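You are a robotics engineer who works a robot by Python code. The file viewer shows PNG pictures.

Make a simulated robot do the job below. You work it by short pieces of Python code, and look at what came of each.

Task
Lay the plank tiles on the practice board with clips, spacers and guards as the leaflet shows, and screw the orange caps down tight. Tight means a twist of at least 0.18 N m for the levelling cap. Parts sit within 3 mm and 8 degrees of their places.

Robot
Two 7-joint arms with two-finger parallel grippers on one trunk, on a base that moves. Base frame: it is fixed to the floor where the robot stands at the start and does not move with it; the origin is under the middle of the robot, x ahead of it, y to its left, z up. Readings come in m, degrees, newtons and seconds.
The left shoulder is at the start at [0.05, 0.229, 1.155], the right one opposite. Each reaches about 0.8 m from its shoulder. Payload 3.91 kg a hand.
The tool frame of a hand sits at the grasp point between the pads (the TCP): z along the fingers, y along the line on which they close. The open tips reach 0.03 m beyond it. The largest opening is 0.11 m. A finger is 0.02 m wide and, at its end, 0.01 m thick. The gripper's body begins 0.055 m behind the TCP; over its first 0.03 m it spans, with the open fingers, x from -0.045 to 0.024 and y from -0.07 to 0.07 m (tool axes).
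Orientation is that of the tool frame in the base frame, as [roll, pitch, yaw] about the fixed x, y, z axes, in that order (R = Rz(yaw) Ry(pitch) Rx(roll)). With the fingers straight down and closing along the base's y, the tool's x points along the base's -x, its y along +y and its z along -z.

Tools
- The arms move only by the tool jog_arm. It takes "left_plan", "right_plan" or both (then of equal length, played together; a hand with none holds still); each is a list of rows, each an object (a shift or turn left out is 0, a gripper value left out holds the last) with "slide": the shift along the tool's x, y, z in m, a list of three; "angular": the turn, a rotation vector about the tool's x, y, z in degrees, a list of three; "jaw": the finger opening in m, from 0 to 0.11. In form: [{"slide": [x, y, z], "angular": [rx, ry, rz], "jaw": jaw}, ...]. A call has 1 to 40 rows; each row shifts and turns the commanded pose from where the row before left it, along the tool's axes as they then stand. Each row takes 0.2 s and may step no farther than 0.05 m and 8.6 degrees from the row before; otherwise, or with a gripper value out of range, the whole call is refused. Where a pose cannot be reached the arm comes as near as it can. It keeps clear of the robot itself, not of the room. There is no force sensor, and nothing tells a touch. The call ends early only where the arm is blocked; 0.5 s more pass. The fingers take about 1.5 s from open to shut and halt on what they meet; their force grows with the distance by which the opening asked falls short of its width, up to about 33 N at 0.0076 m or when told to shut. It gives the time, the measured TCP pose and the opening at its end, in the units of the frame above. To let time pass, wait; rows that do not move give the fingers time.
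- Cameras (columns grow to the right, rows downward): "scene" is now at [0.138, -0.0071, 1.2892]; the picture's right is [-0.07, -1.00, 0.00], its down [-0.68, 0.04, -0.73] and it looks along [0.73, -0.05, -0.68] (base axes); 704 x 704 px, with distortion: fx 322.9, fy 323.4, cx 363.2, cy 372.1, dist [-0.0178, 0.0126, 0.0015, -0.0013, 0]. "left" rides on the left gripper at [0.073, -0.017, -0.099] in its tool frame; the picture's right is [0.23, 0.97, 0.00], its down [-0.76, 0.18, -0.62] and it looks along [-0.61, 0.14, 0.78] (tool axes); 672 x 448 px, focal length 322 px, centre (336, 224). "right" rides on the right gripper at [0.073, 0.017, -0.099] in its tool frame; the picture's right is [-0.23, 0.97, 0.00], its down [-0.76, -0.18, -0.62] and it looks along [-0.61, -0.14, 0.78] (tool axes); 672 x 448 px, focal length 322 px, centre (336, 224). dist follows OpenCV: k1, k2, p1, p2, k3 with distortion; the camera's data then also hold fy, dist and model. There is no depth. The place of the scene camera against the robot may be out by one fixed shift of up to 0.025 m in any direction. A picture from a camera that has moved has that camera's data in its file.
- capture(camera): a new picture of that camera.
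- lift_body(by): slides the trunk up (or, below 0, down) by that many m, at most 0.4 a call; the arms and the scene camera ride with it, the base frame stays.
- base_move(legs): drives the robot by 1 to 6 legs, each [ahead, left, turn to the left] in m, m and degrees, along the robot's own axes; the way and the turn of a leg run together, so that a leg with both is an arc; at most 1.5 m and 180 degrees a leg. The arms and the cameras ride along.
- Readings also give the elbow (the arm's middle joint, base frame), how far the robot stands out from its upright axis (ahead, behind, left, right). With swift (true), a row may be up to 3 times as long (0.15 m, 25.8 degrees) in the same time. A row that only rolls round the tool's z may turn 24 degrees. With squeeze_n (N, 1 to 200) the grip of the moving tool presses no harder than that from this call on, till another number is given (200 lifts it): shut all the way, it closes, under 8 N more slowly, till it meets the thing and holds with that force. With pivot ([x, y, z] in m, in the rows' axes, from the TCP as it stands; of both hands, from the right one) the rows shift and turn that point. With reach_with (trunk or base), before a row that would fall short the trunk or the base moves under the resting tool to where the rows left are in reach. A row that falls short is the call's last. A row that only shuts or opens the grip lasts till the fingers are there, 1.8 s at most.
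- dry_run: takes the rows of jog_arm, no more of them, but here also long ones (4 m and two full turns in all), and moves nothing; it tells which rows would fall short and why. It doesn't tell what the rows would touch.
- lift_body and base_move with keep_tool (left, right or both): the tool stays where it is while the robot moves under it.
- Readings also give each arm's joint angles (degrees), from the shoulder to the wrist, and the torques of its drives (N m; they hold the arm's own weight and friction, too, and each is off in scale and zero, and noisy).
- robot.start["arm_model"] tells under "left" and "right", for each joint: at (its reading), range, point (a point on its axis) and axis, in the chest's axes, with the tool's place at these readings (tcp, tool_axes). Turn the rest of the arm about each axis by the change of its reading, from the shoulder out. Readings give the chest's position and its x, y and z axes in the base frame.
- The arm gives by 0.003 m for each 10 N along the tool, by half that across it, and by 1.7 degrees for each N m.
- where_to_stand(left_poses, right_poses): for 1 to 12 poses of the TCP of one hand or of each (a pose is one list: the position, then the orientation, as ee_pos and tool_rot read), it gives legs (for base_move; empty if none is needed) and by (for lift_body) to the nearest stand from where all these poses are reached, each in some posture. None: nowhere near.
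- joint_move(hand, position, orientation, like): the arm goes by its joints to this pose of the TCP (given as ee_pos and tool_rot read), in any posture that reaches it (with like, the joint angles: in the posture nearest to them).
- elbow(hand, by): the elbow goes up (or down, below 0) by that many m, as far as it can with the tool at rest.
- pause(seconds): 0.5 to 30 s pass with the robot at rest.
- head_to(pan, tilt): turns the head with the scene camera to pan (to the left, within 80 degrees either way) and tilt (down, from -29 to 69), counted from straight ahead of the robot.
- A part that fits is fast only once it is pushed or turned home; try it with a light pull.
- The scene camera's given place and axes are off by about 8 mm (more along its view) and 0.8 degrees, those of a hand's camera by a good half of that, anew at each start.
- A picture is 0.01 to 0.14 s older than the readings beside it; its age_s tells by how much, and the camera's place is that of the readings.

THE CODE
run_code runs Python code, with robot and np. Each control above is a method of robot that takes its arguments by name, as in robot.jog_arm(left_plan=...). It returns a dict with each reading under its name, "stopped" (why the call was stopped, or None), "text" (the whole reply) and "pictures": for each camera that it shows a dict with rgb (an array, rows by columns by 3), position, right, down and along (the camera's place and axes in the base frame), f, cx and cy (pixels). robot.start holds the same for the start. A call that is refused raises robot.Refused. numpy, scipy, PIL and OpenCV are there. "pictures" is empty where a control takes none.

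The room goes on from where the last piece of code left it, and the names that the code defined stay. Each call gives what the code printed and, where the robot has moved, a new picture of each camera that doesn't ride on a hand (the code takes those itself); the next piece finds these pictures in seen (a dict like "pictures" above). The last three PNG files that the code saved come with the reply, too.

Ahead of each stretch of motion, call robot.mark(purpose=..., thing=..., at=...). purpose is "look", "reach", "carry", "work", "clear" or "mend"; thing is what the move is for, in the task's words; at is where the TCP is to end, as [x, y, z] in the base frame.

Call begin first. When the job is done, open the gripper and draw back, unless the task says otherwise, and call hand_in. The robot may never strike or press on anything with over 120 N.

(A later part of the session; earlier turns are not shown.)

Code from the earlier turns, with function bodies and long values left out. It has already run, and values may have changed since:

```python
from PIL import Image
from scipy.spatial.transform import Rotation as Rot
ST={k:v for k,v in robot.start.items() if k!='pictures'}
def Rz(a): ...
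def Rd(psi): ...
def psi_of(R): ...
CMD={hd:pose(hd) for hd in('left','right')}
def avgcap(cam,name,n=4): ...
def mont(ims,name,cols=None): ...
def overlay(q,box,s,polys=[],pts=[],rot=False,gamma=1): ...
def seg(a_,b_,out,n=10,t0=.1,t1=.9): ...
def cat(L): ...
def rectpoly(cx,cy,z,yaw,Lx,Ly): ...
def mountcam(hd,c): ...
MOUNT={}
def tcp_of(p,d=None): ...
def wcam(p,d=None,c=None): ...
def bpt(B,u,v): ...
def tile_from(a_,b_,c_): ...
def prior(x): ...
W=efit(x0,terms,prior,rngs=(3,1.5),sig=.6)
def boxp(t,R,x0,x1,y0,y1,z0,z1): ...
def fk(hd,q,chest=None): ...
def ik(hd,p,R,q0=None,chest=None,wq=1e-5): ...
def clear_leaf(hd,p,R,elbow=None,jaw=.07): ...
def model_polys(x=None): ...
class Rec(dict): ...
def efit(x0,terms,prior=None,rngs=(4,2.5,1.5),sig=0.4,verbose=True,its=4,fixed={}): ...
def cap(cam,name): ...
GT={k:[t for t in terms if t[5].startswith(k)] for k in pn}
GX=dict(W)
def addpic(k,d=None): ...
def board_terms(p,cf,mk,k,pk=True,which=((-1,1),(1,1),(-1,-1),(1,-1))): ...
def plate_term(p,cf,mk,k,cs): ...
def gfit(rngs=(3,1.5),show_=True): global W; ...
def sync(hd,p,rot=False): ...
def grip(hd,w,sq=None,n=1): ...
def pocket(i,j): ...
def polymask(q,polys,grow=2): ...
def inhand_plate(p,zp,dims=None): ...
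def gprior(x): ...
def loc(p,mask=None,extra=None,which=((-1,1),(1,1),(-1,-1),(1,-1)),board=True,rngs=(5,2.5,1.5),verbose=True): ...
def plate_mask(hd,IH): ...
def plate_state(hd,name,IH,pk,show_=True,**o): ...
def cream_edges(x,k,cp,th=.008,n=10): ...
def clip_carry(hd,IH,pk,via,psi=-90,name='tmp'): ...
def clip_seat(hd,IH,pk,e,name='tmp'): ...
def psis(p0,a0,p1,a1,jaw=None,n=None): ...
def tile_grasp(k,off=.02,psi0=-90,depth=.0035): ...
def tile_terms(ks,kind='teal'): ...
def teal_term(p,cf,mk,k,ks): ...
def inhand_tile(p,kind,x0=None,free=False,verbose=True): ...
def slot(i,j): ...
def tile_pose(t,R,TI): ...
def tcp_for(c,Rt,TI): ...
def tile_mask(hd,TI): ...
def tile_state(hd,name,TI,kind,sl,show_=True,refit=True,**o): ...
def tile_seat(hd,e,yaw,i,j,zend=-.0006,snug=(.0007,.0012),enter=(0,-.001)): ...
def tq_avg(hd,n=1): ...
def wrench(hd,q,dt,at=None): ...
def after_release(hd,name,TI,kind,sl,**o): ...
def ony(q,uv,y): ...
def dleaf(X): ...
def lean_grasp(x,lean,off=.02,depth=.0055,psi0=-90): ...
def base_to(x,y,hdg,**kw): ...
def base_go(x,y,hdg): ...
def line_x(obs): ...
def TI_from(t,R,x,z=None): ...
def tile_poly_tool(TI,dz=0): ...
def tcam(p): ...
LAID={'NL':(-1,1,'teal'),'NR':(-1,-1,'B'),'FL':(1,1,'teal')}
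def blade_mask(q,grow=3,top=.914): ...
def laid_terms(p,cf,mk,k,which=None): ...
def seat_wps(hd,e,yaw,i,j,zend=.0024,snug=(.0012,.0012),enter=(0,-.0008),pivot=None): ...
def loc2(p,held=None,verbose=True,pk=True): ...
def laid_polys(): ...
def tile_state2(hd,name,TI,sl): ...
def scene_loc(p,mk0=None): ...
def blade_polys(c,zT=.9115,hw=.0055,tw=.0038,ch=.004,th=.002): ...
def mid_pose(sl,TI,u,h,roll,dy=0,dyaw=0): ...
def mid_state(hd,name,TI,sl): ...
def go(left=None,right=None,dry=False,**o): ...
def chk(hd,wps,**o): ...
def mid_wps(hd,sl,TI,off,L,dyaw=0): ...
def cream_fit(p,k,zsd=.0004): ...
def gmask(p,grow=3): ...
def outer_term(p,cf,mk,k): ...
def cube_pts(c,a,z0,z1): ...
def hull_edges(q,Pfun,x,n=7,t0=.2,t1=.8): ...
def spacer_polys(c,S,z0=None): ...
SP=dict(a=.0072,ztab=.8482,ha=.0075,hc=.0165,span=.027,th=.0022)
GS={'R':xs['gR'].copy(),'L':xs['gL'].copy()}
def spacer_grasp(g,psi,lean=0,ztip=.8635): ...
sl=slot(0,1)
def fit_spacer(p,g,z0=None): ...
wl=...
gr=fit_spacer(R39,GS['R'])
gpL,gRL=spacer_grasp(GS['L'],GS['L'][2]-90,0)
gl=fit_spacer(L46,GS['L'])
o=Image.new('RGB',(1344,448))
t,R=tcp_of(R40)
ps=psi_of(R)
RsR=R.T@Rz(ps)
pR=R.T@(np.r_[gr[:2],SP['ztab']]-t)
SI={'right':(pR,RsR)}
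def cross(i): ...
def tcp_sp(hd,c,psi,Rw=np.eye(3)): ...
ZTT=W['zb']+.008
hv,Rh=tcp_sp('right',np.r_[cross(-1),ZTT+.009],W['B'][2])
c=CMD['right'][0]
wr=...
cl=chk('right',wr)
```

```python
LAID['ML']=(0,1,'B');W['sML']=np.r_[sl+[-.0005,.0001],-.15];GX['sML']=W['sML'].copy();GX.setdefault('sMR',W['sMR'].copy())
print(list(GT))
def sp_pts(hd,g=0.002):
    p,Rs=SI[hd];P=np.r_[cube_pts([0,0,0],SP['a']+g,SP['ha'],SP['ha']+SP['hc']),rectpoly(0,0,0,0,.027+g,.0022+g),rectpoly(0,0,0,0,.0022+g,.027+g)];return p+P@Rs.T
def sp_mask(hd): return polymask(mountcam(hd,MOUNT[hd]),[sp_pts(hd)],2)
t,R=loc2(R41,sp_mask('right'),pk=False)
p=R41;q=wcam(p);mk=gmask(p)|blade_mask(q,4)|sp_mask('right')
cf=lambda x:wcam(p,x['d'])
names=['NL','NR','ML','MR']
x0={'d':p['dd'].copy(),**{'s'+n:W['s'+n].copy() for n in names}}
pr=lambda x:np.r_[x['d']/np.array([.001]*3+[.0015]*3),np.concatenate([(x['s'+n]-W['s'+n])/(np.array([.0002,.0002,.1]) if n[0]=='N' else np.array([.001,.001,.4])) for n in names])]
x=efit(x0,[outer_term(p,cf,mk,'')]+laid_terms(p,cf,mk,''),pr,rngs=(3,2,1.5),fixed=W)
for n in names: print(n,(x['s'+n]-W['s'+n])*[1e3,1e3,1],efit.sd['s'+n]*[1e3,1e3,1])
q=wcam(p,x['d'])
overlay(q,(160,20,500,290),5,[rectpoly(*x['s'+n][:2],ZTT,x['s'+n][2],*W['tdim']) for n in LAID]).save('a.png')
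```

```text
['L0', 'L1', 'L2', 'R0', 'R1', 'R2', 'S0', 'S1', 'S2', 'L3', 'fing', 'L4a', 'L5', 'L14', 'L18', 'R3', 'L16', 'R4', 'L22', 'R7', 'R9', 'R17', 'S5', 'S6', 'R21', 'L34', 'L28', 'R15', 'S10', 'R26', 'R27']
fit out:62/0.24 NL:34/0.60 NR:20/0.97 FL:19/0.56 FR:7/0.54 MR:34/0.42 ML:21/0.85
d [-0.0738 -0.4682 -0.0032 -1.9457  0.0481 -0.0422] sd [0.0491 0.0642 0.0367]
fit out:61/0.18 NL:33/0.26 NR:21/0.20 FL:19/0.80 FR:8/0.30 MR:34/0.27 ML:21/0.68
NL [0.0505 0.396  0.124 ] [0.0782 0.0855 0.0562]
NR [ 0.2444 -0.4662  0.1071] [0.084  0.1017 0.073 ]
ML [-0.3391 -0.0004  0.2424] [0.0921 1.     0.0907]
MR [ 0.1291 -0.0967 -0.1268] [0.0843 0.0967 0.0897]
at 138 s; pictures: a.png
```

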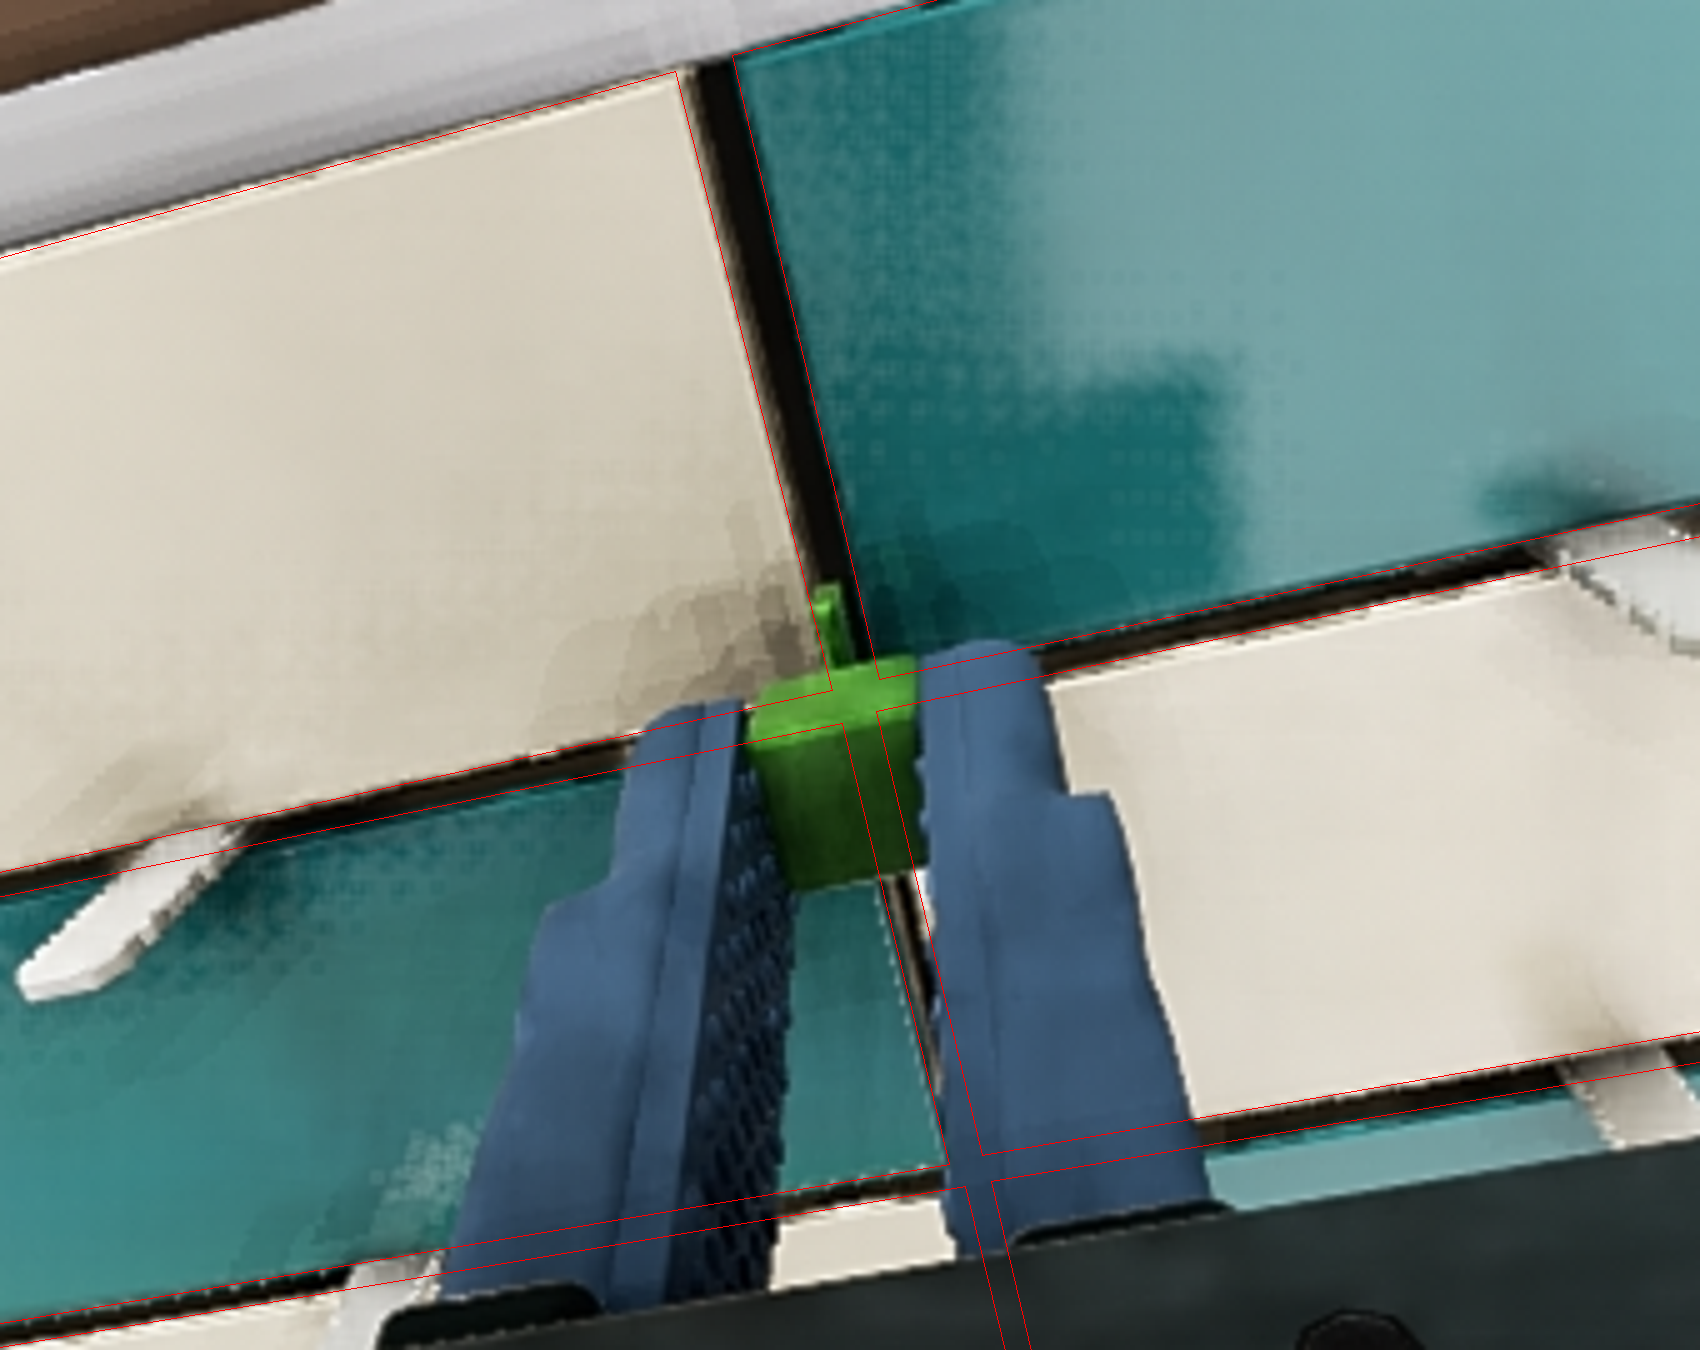

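```python
p['dd']=x['d']
for n in names: W['s'+n]=x['s'+n]
def gaps(i,WW=W,hw=.029,hl=.075):
    # near row / far row of tiles round crossing i
    a_,b_=(('NL','NR'),('ML','MR')) if i<0 else (('ML','MR'),('FL','FR'))
    c=cross(i)
    def cor(n,sx,sy,back=.007):
        s_=WW['s'+n];return (s_[:2]+Rz(s_[2])[:2,:2]@[sx*hw,sy*hl]-c)*1e3
    A,B,C,D=cor(a_[0],1,-1),cor(a_[1],1,1),cor(b_[0],-1,-1),cor(b_[1],-1,1)
    print('x gap left %.2f..%.2f right %.2f..%.2f | y gap near %.2f..%.2f far %.2f..%.2f'%(A[0],C[0],B[0],D[0],B[1],A[1],D[1],C[1]))
    return np.array([(max(A[0],B[0])+min(C[0],D[0]))/2,(max(B[1],D[1])+min(A[1],C[1]))/2])*1e-3+c
cn=gaps(-1);cf_=gaps(1);print(cn-cross(-1),cf_-cross(1))
def sp_polys_tool(p_,Rs):
    S=dict(SP);S['ztab']=0;o=[]
    for P in spacer_polys([0,0,0],S):
        o.append((p_+P[0]@Rs.T,P[1]) if isinstance(P,tuple) else p_+P@Rs.T)
    return o
b=(290,120,370,210)
ims=[overlay(tcam(R40),b,10,sp_polys_tool(*SI['right'])),overlay(tcam(R41),b,10,sp_polys_tool(*SI['right']),gamma=.7)]
o=Image.new('RGB',(1600,900));[o.paste(im,(800*i,0)) for i,im in enumerate(ims)];o.save('a.png')
t,R=tcp_of(R41);print('spacer bottom - target',(t+R@SI['right'][0]-np.r_[cn,ZTT])*1e3,'yaw',psi_of(R),(R@SI['right'][1])[:,2])
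```

```text
x gap left -2.29..0.73 right -2.26..1.17 | y gap near -2.18..2.43 far -2.02..1.41
x gap left -1.96..1.74 right -1.52..1.76 | y gap near -2.17..1.59 far -0.98..1.94
[-0.0008 -0.0003] [0.0001 0.0003]
spacer bottom - target [ 0.1219  1.2314 10.0414] yaw 0.07636499923272443 [0.0046 0.0008 1.    ]
at 138 s; pictures: a.png
```

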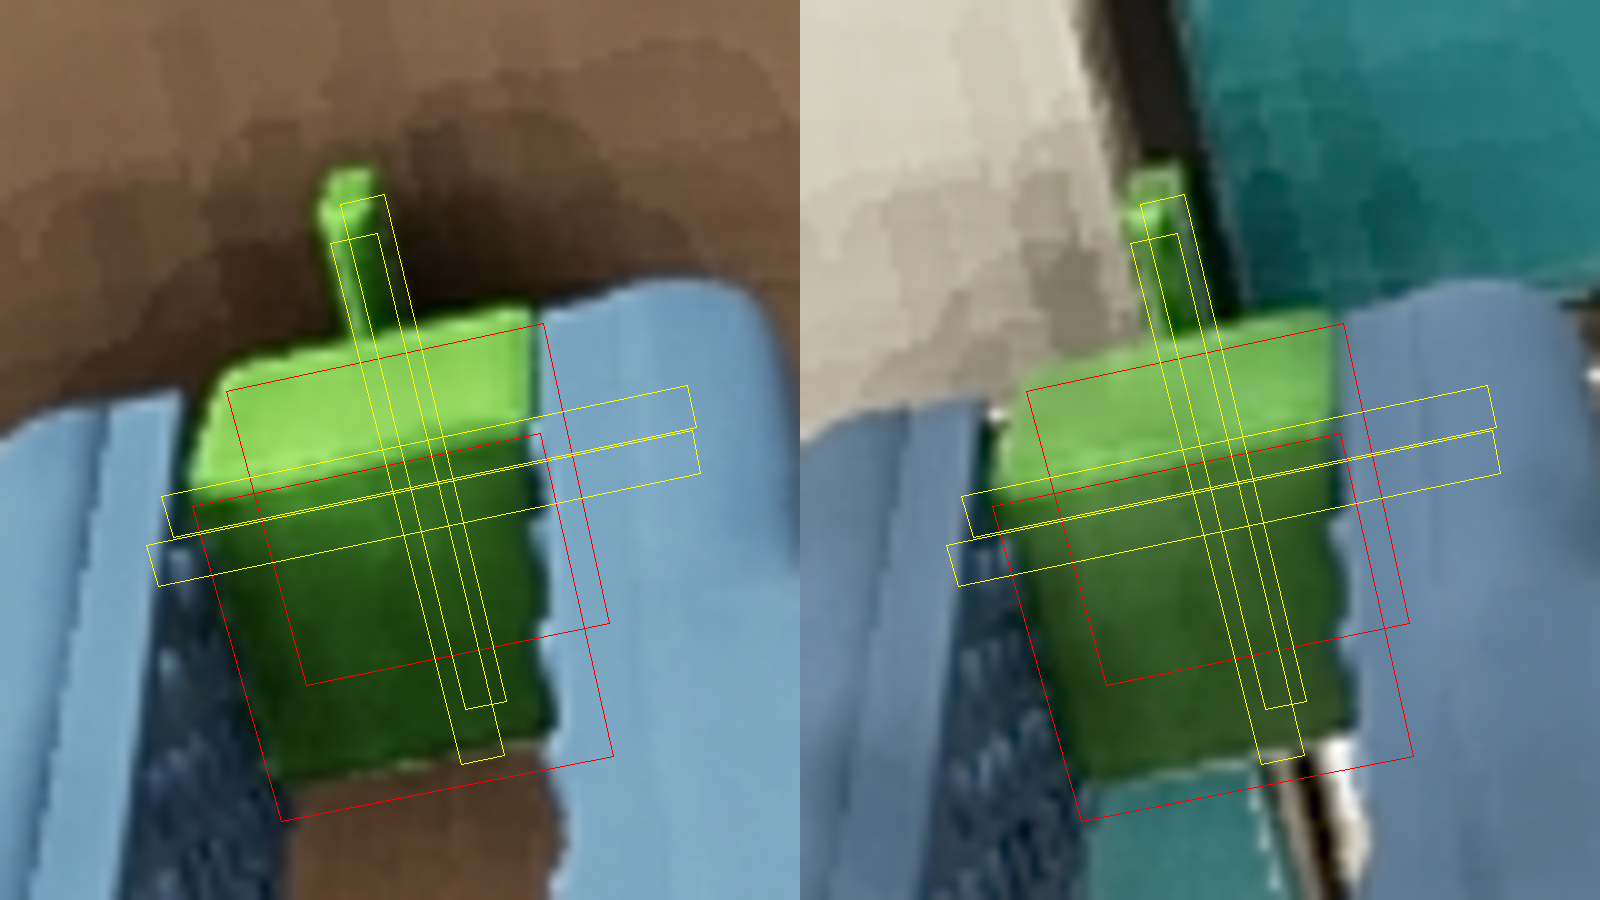

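```python
def inhand_sp(hd,pics,hz,Rs0,p0,show_=True):
    # hz: distance from TCP down to the spacer's underside, along the spacer's axis
    a=SP['a'];za=SP['ha'];zt=za+SP['hc'];T=[]
    def tf(x,E):
        Rs=Rs0@Rot.from_rotvec(x['r']).as_matrix();return (x['p']+E[0]@Rs.T,E[1]@Rs.T,E[2]@Rs.T)
    fx=-np.sign(Rs0[0,0])*-1  # spacer-frame direction of the tool's +x
    fx=np.sign(Rs0[0,0])
    for p in pics:
        q=tcam(p);mk=gmask(p,1)&False;cf=lambda x,q=q:q
        E1=cat([seg([fx*a,-a,za],[fx*a,a,za],[fx,0,-1],4,.1,.33),seg([fx*a,-a,za],[fx*a,a,za],[fx,0,-1],4,.67,.9),seg([-fx*a,-a,zt],[-fx*a,a,zt],[-fx,0,0],8,.25,.75)])
        T.append((p,cf,lambda x,E=E1:tf(x,E),'green',mk,'knob'))
        sg=1 if hd=='right' else -1;ty=np.sign(Rs0[1,1])*sg
        E2=cat([seg([fx*.0105,-ty*.0011,za],[fx*.0132,-ty*.0011,za],[0,-ty,0],4,0,1),seg([fx*.0125,ty*.0011,0],[fx*.0132,ty*.0011,0],[0,ty,0],2,0,1),seg([fx*.0135,-.0004,0],[fx*.0135,.0004,0],[fx,0,0],2,0,1)])
        T.append((p,cf,lambda x,E=E2:tf(x,E),'green',mk,'arm',.7))
    pr=lambda x:np.r_[x['r']/np.array([.002,.008,.004]),(-x['p']@Rs0[:,2]-hz)/.0001,x['p'][1]/.0003]
    x=efit({'p':np.array(p0,float),'r':np.zeros(3)},T,pr,rngs=(4,2,1.5));print(x['p']*1e3,np.degrees(x['r']),efit.sd['p']*1e3)
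    out=(x['p'],Rs0@Rot.from_rotvec(x['r']).as_matrix())
    if show_:
        b=(290,120,370,210) if hd=='right' else (297,122,377,212)
        o=Image.new('RGB',(800*len(pics),900));[o.paste(overlay(tcam(p),b,10,sp_polys_tool(*out),gamma=.8),(800*i,0)) for i,p in enumerate(pics)];o.save('a.png')
    return out
hz=np.mean([tcp_of(R39)[0][2],tcp_of(R40)[0][2],R39['fk'][0][2],R40['fk'][0][2]])-SP['ztab'];print(hz,tcp_of(R39)[0],tcp_of(R40)[0],R39['fk'][0],R40['fk'][0])
SI['right']=inhand_sp('right',[R40,R41],hz,RsR,[-.0023,-.0002,.0444])
t,R=tcp_of(R41);print('spacer bottom - target',(t+R@SI['right'][0]-np.r_[cn,ZTT])*1e3,'yaw',psi_of(R),(R@SI['right'][1]))
```

```text
0.04432467296372211 [ 0.7717 -0.4781  0.8924] [ 0.7705 -0.4781  0.8916] [ 0.772  -0.4789  0.893 ] [ 0.7721 -0.478   0.8931]
fit knob:16/0.15 arm:8/0.72 knob:10/0.78 arm:8/0.42
[-2.5946 -0.2877 44.4894] [ 0.0022 -0.3595  0.062 ] [0.0899 0.1069 0.0949]
spacer bottom - target [-0.8152  0.9394  9.0657] yaw 0.07636499923272443 [[ 1.     -0.0025 -0.0017]
 [ 0.0025  1.      0.0007]
 [ 0.0017 -0.0007  1.    ]]
at 138 s; pictures: a.png
```

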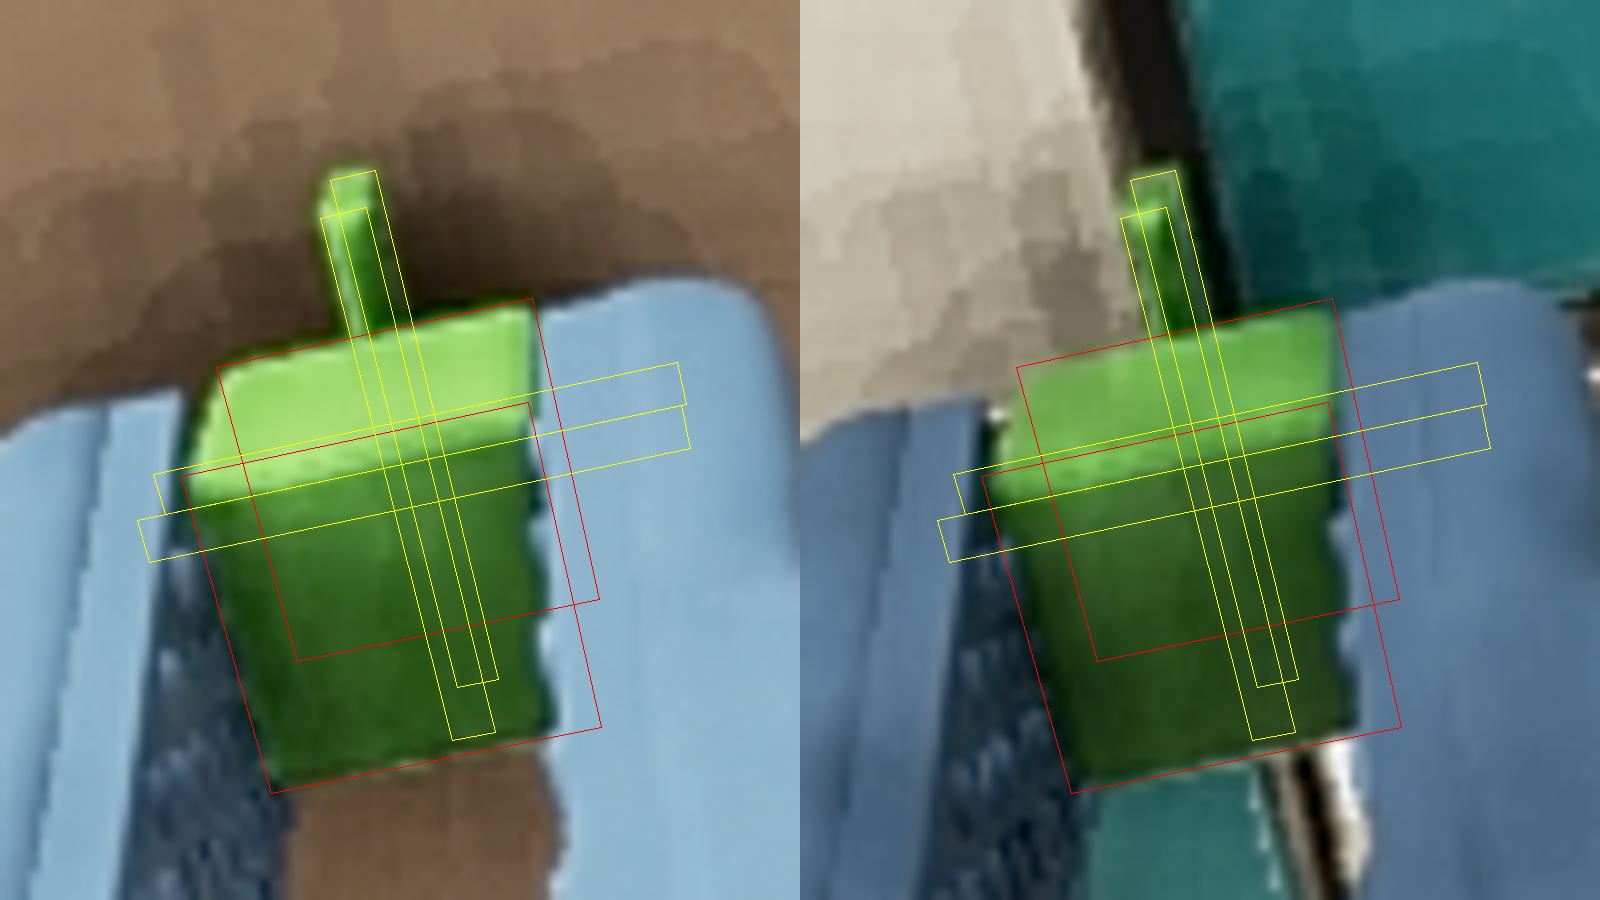

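```python
def sp_state(hd,name,tgt,show_=True):
    p=avgcap(hd,name,2);t,R=loc2(p,sp_mask(hd),pk=False);e=t+R@SI[hd][0]-np.r_[tgt,ZTT];Rs=R@SI[hd][1]
    yaw=(np.degrees(np.arctan2(Rs[1,0],Rs[0,0]))+45)%90-45
    print(name,'spacer underside - (gap centre, tile top) mm',(e*1e3).round(2),'yaw %.2f'%yaw,'axis',Rs[:2,2].round(4),'true-cmd',((t-CMD[hd][0])*1e3).round(2),'tq',ST[hd+'_joint torques'])
    if show_: overlay(wcam(p),(240,70,430,260),6,laid_polys(),gamma=.8).save('a.png')
    return e,yaw
e=t+R@SI['right'][0]-np.r_[cn,ZTT]
c=CMD['right'][0]-e+[0,0,.0015]
robot.mark(purpose='carry',thing='green spacer',at=[float(v) for v in c])
go(right=[(c,None,None,.004)])
e,yaw=sp_state('right','R42',cn)
```

```text
right p [ 0.5214 -0.0864  0.9169] psi 0.0 tiltvec [-0.162 -0.002] err mm [-1.4  0.2  0.2] rot err [0.  0.2 0.1] jaw 0.0151 
   q [78.3, 0.7, -89.2, 105.0, -91.9, 92.7, -83.5] tq [15.58, -1.08, 6.68, 1.52, 0.15, -0.01, 0.01] elbow [0.5657, -0.3859, 1.0925]
t 138.5 chest [0.2445, -0.1263, 1.1523]
fit out:51/0.25 NL:25/0.36 NR:21/0.25 FL:20/0.71 FR:8/0.24 MR:34/0.23 ML:21/0.79
d [ 0.4384  0.0173  0.6863 -2.1662  1.2918  1.1651] sd [0.0475 0.0471 0.0463]
R42 spacer underside - (gap centre, tile top) mm [ 0.34 -0.29  0.97] yaw 0.14 axis [-0.0027  0.0017] true-cmd [-0.14  0.72  0.49] tq [15.58, -1.08, 6.68, 1.52, 0.15, -0.01, 0.01]
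at 138 s; pictures: scene, a.png
```

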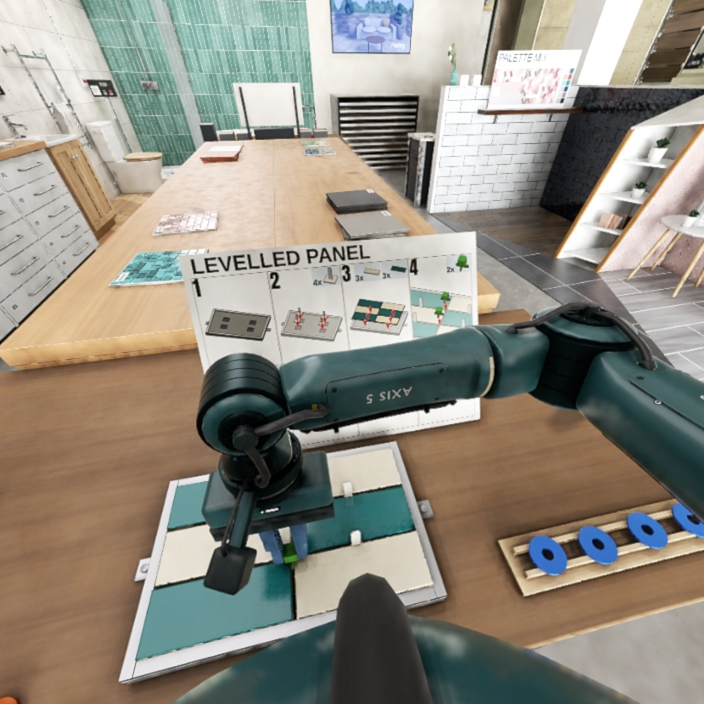

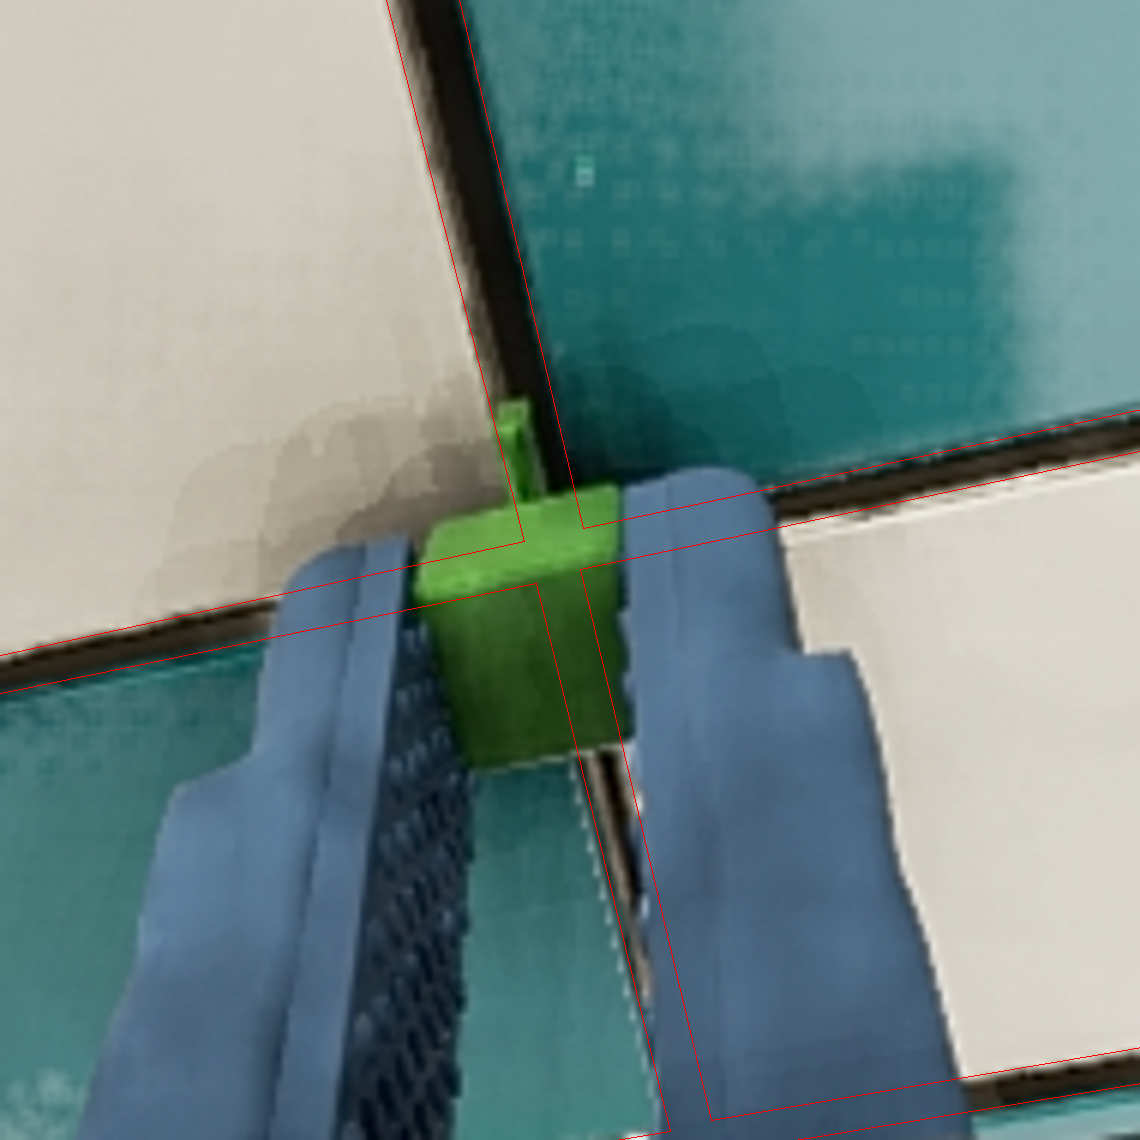

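```python
c0=CMD['right'][0]+[-.0003,.0004,-.0004];c=c0+[0,0,-.0052]
robot.mark(purpose='carry',thing='green spacer',at=[float(v) for v in c])
go(right=[(c0,None,None,.001),(c,None,None,.0025)],blend=0,ease=False)
e,yaw=sp_state('right','R43',cn)
```

```text
right p [ 0.5223 -0.0866  0.911 ] psi 0.0 tiltvec [-0.162 -0.002] err mm [-0.2 -0.4 -0.1] rot err [0.  0.2 0.1] jaw 0.0151 
   q [77.8, 0.8, -89.8, 104.9, -92.5, 92.2, -83.7] tq [15.13, -1.03, 6.7, 1.41, 0.15, -0.01, -0.02] elbow [0.5631, -0.3881, 1.0864]
t 139.4 chest [0.2445, -0.1264, 1.1523]
fit out:45/0.33 NL:25/0.28 NR:20/0.35 FL:14/0.50 FR:1/0.20 MR:35/0.31 ML:21/0.82
d [ 0.3123 -0.3554  0.9937 -1.8878  1.0799  0.7016] sd [0.0434 0.0487 0.0492]
R43 spacer underside - (gap centre, tile top) mm [ 0.16 -0.39 -4.24] yaw 0.12 axis [-0.0022  0.0013] true-cmd [-0.01  0.2   0.88] tq [15.13, -1.03, 6.7, 1.41, 0.15, -0.01, -0.02]
at 139 s; pictures: scene, a.png
```

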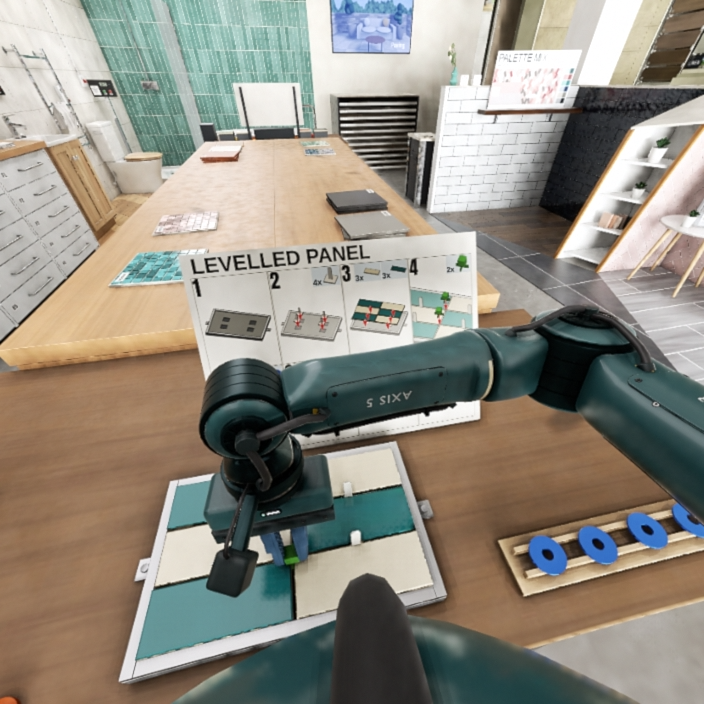

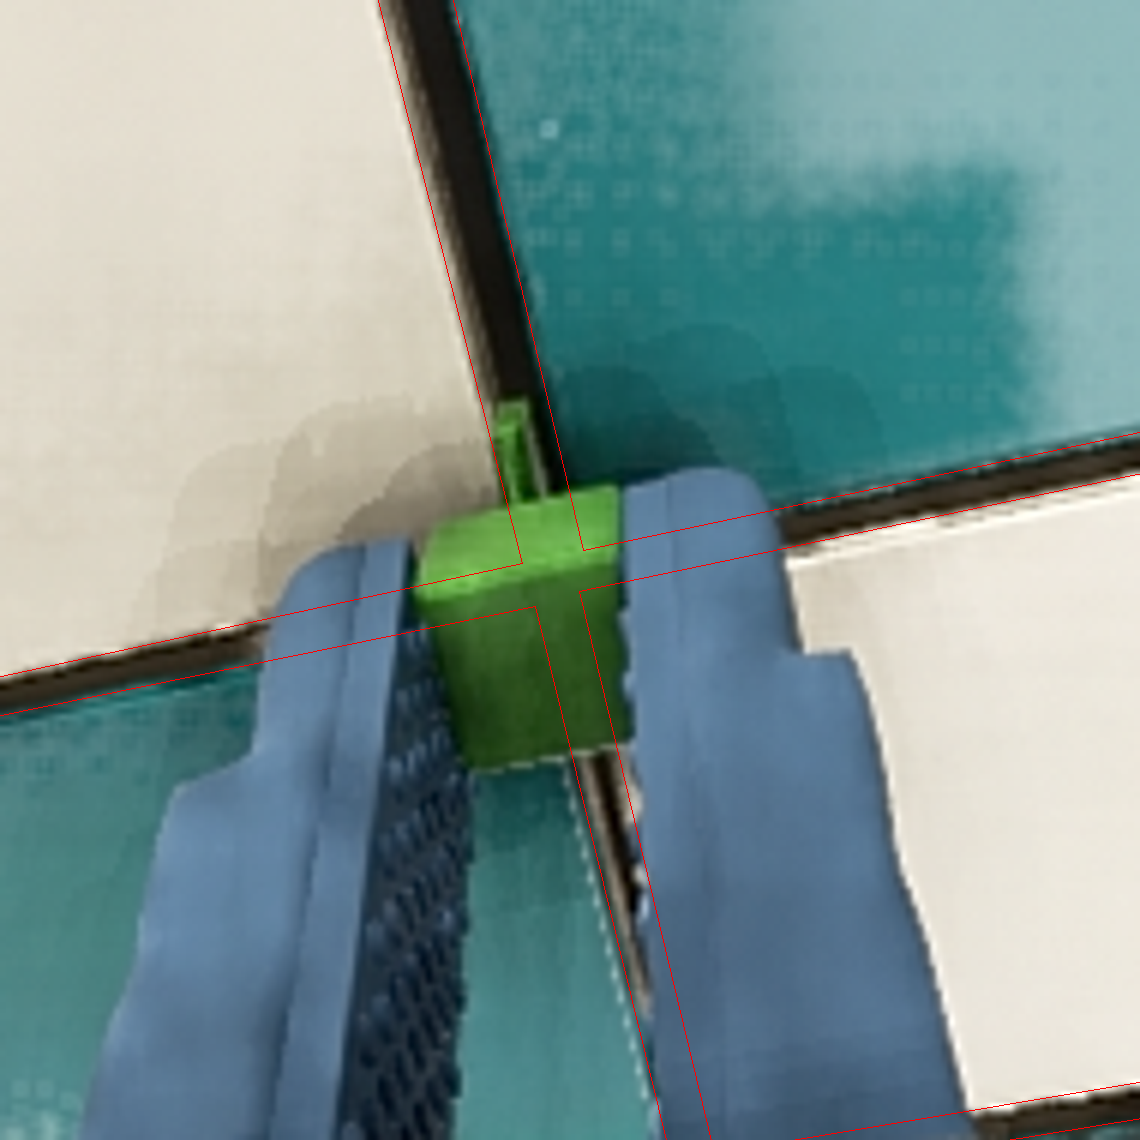

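```python
c=CMD['right'][0]+[0,.0002,-.0075]
robot.mark(purpose='work',thing='green spacer',at=[float(v) for v in c])
go(right=[(c,None,None,.0025)],blend=0,ease=False)
e,yaw=sp_state('right','R44',cn)
print(wrench('right',R44['q'],np.array(R44['tq'])-R43['tq']))
```

```text
right p [ 0.5225 -0.0858  0.9116] psi 0.1 tiltvec [-0.162 -0.   ] err mm [0.  0.2 8. ] rot err [0.1 0.2 0.2] jaw 0.0151 
   q [77.7, 0.7, -90.0, 104.7, -92.7, 92.1, -83.9] tq [10.24, -1.1, 2.12, -0.42, -0.67, -0.34, -0.08] elbow [0.5652, -0.3871, 1.0854]
t 140.3 chest [0.2433, -0.1269, 1.1523]
fit out:45/0.29 NL:24/0.33 NR:20/0.30 FL:13/0.61 MR:35/0.31 ML:21/0.70
d [ 0.0379  0.1781  0.4209 -3.1799  0.7758 -0.0361] sd [0.0422 0.0477 0.0483]
R44 spacer underside - (gap centre, tile top) mm [ 0.19 -0.15 -5.5 ] yaw 0.13 axis [-0.0018  0.0007] true-cmd [0.04 0.21 7.12] tq [10.24, -1.1, 2.12, -0.42, -0.67, -0.34, -0.08]
(array([-2.39, -5.93, 18.02,  0.86, -0.38, -0.2 ]), array([0.96, 1.81, 0.87, 0.4 , 0.22, 0.08]))
at 140 s; pictures: scene, a.png
```

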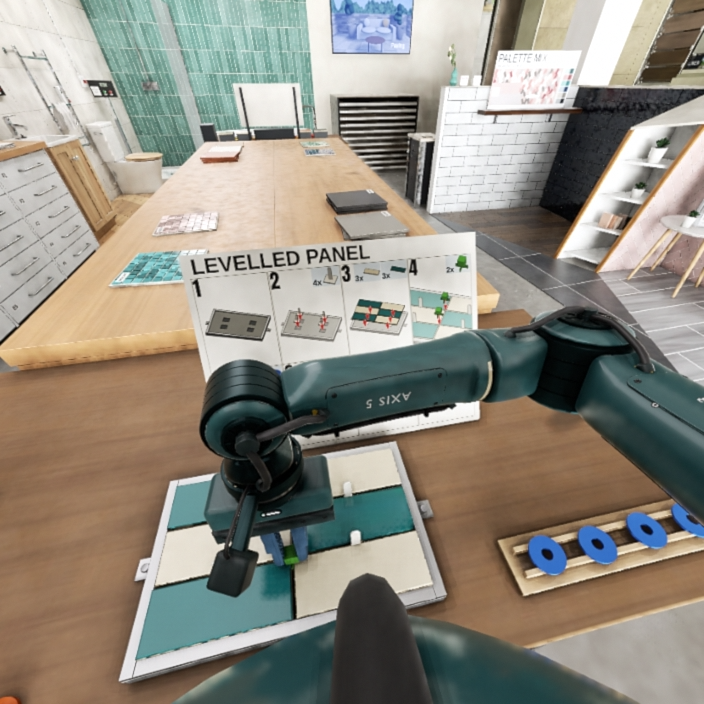

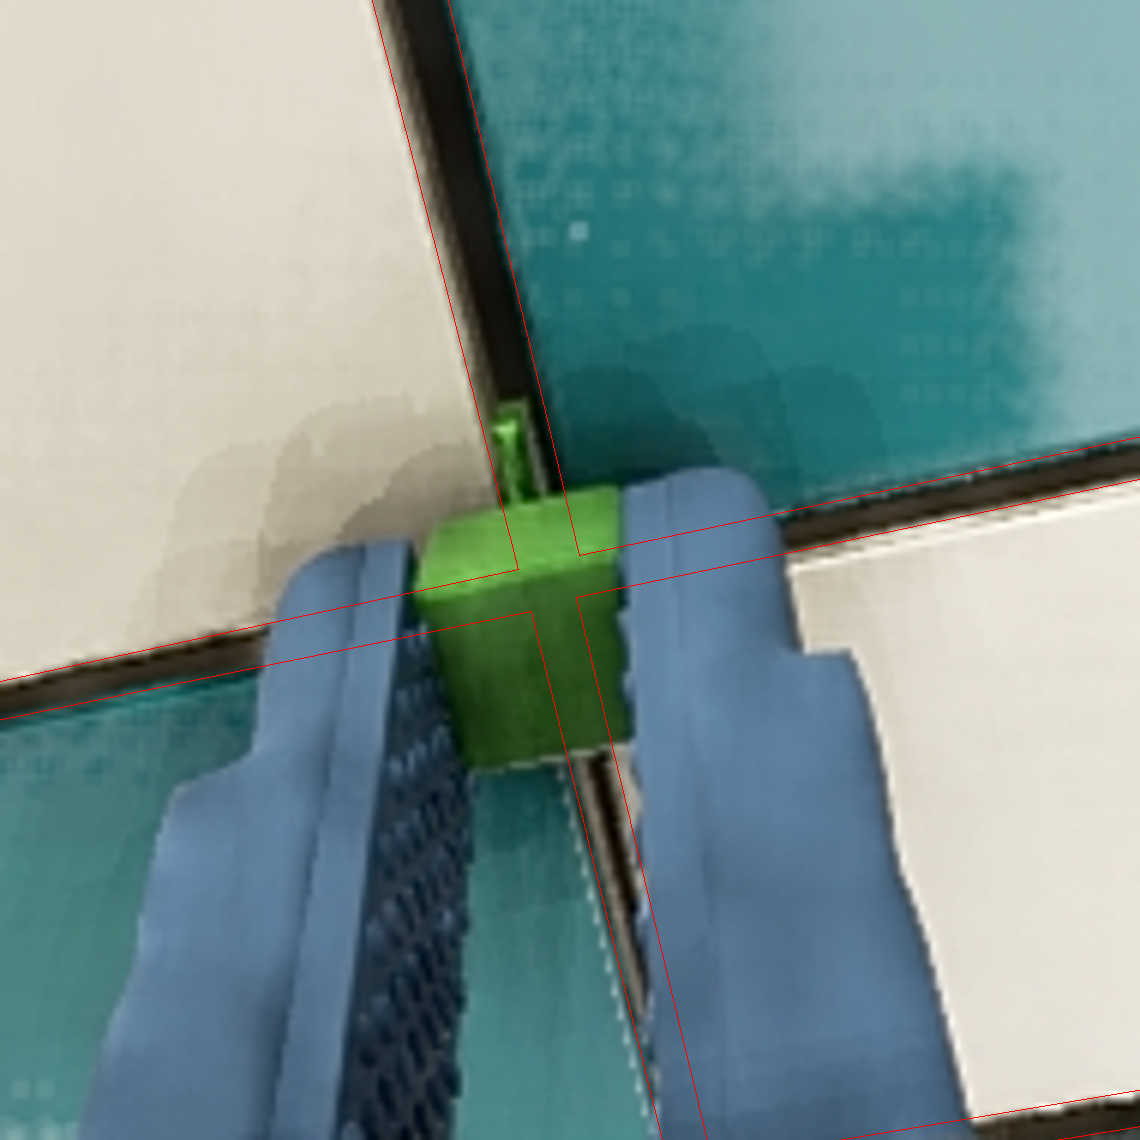

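```python
cpress=CMD['right'][0].copy()
c=cpress+[0,0,.0087]
robot.mark(purpose='work',thing='green spacer',at=[float(v) for v in c])
go(right=[(c,None,None,.0045)],blend=0,ease=False)
e,yaw=sp_state('right','R45',cn)
print(wrench('right',R45['q'],np.array(R45['tq'])-R43['tq']))
```

```text
right p [ 0.5227 -0.0861  0.9112] psi 0.0 tiltvec [-0.162 -0.002] err mm [ 0.2 -0.1 -1.1] rot err [0.  0.2 0.1] jaw 0.0151 
   q [77.9, 0.7, -89.7, 104.9, -92.4, 92.3, -83.6] tq [16.03, -1.22, 6.72, 1.66, 0.23, 0.05, 0.01] elbow [0.566, -0.3862, 1.0863]
t 141.0 chest [0.244, -0.1275, 1.151]
fit out:46/0.34 NL:25/0.34 NR:20/0.31 FL:13/0.65 FR:5/0.24 MR:35/0.30 ML:21/0.93
d [-0.1665  0.0559  1.1415 -2.046   0.3381  0.044 ] sd [0.0443 0.0458 0.0496]
R45 spacer underside - (gap centre, tile top) mm [ 0.23 -0.12 -3.75] yaw 0.11 axis [-0.0031  0.0014] true-cmd [0.03 0.28 0.18] tq [16.03, -1.22, 6.72, 1.66, 0.23, 0.05, 0.01]
(array([ 0.72,  0.14, -1.15,  0.05,  0.13,  0.02]), array([0.96, 1.81, 0.87, 0.4 , 0.22, 0.08]))
at 141 s; pictures: scene, a.png
```

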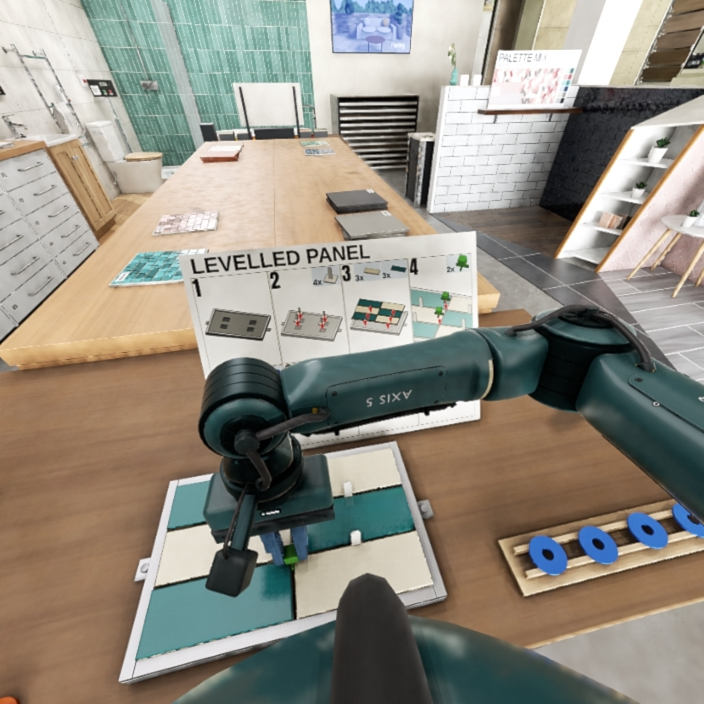

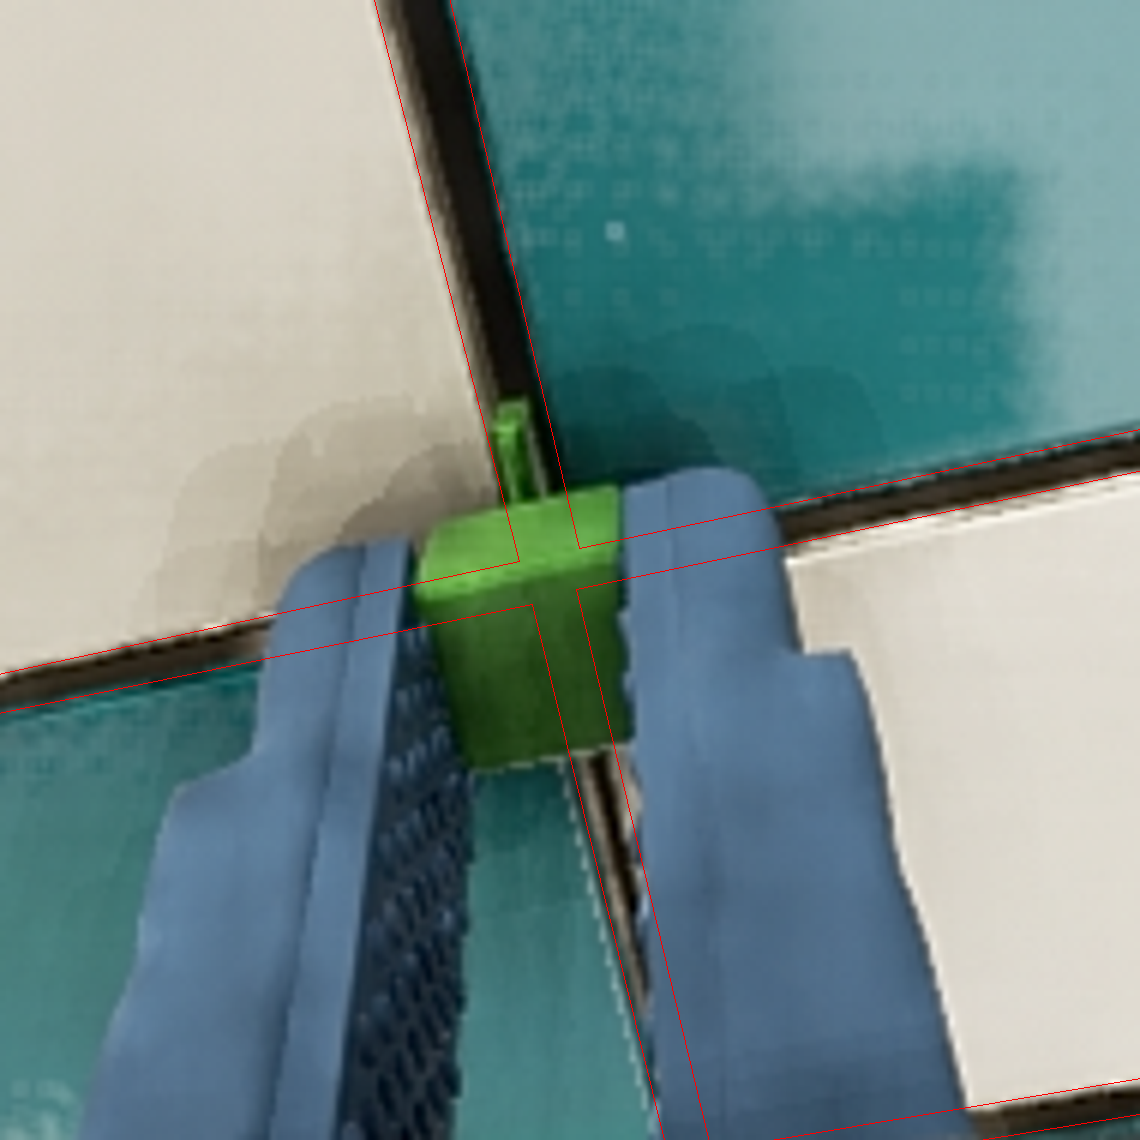

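```python
CAPS={1:np.array([.445,.186]),2:np.array([.459,.290]),3:np.array([.478,.434]),4:np.array([.798,-.569])}
BL={'NL':pocket(-1,1)[:2],'FL':pocket(1,1)[:2],'NR':pocket(-1,-1)[:2],'FR':pocket(1,-1)[:2]}
PR=[np.r_[W['g%d'%k],z] for k in(1,2,3,4) for z in(.894,.95)]+[np.r_[BL[k],z] for k in BL for z in(.90,.955)]+[np.r_[CAPS[4],z] for z in(.895,.94)]
PL=[np.r_[CAPS[k],z] for k in(1,2,3) for z in(.895,.96)]+[np.r_[BL[k],z] for k in('NL','FL','NR') for z in(.91,.965)]
PR=np.array(PR)+[0,0,.19];PL=np.array(PL)+[0,0,.19]
# elbow angle vs distance
ds=[];qs=np.arange(2,145,2.)
for a in qs:
    q=np.array(ST['right_joint angles']);q[3]=a;t,R,pts,ax=fk('right',q);ds.append(np.linalg.norm(t-.19*R[:,2]-pts[1]))
ds=np.array(ds);print(np.c_[qs,ds][::5].round(3).tolist())
best=[]
for bx in np.arange(.12,.245,.005):
  for by in np.arange(-.3,-.08,.01):
    for h in np.arange(-12,14,2.):
      for cz in(1.151,1.19,1.22,1.25,1.275):
        Q=Rz(h);sR=np.r_[bx,by,cz]+Q@[.05,-.229,0];sL=np.r_[bx,by,cz]+Q@[.05,.229,0]
        d=np.r_[np.linalg.norm(PR-sR,axis=1),np.linalg.norm(PL-sL,axis=1)]
        best.append((min(d.min()-.227,ds.max()-d.max()),bx,by,h,cz,d.min(),d.max()))
best=np.array(best)
for cz in(1.151,1.19,1.22,1.25,1.275):
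    B_=best[best[:,4]==cz];print(B_[np.argsort(-B_[:,0])[:3]].round(3))
B_=best[(best[:,3]==-8)&(best[:,4]>1.2)];print(B_[np.argsort(-B_[:,0])[:5]].round(3))
```

```text
[[2.0, 0.611], [12.0, 0.611], [22.0, 0.606], [32.0, 0.597], [42.0, 0.584], [52.0, 0.566], [62.0, 0.544], [72.0, 0.517], [82.0, 0.487], [92.0, 0.453], [102.0, 0.415], [112.0, 0.374], [122.0, 0.331], [132.0, 0.285], [142.0, 0.237]]
[[ 0.016  0.15  -0.25   4.     1.151  0.243  0.594]
 [ 0.016  0.19  -0.24  -6.     1.151  0.243  0.594]
 [ 0.016  0.165 -0.24   0.     1.151  0.244  0.595]]
[[ 0.016  0.195 -0.24  -6.     1.19   0.243  0.594]
 [ 0.016  0.125 -0.26  12.     1.19   0.243  0.595]
 [ 0.016  0.155 -0.24   4.     1.19   0.243  0.596]]
[[ 0.017  0.17  -0.24   2.     1.22   0.244  0.595]
 [ 0.016  0.185 -0.24  -2.     1.22   0.245  0.595]
 [ 0.016  0.195 -0.24  -4.     1.22   0.243  0.595]]
[[ 0.018  0.165 -0.24   6.     1.25   0.245  0.593]
 [ 0.018  0.18  -0.24   2.     1.25   0.246  0.593]
 [ 0.018  0.15  -0.25  10.     1.25   0.245  0.592]]
[[ 0.021  0.2   -0.23   0.     1.275  0.248  0.59 ]
 [ 0.021  0.215 -0.23  -4.     1.275  0.249  0.591]
 [ 0.02   0.225 -0.23  -6.     1.275  0.247  0.59 ]]
[[ 0.015  0.225 -0.23  -8.     1.275  0.244  0.596]
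 [ 0.014  0.23  -0.2   -8.     1.275  0.241  0.598]
 [ 0.013  0.225 -0.22  -8.     1.275  0.244  0.598]
 [ 0.013  0.23  -0.21  -8.     1.275  0.24   0.596]
 [ 0.013  0.215 -0.23  -8.     1.25   0.242  0.598]]
at 141 s; pictures: none, as the robot has not moved
```

```python
t,R=tcp_of(L47);RsL=R.T@Rz(psi_of(R))
hzL=np.mean([tcp_of(L46)[0][2],tcp_of(L47)[0][2],L46['fk'][0][2],L47['fk'][0][2]])-SP['ztab'];print(hzL,tcp_of(L46)[0],tcp_of(L47)[0],L46['fk'][0],L47['fk'][0])
SI['left']=inhand_sp('left',[L47],hzL,RsL,[.0015,0,.045])
hvL,RhL=tcp_sp('left',np.r_[cf_,ZTT+.009],-90+W['B'][2]);print(hvL,RhL)
c=CMD['left'][0]
wl=[(c+[-.003,-.003,.03],None,None,.018),(np.r_[.63,.24,.972],None,None),(hvL+[0,.05,.048],RhL,None),(hvL+[0,0,.035],RhL,None,.025),(hvL,RhL,None,.015)]
c=CMD['right'][0]-[0,0,.0028]
wr=[(c+[0,0,.05],None,None,.02),(np.r_[.53,-.20,.975],Rd(-45),.056),(np.r_[.53,-.315,.975],Rd(-97.9),None)]
print(chk('left',wl,blend=.015),chk('right',wr,blend=.015))
```

```text
0.04543282522820902 [0.6814 0.3556 0.8932] [0.6816 0.3555 0.8935] [0.6828 0.3548 0.8939] [0.6823 0.3558 0.894 ]
fit knob:16/0.63 arm:8/0.06
[ 0.9306  0.0335 45.4753] [-0.0014 -0.5348  0.0014] [0.1249 0.13   0.099 ]
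[ 0.5789 -0.0869  0.9264] [[ 0.0013  1.      0.0049]
 [ 0.9999 -0.0014  0.01  ]
 [ 0.01    0.0049 -0.9999]]
left 18 rows; leaflet clearance 0.065, ik err 0.0000, joint margin 10 q end [ 74.  33. -81. 126.  79. -99.   9.]
right 17 rows; leaflet clearance 0.131, ik err 0.0000, joint margin 9 q end [ 84.  47. -80. 135. -89.  97.  -3.]
0.065 0.131
at 141 s; pictures: a.png
```

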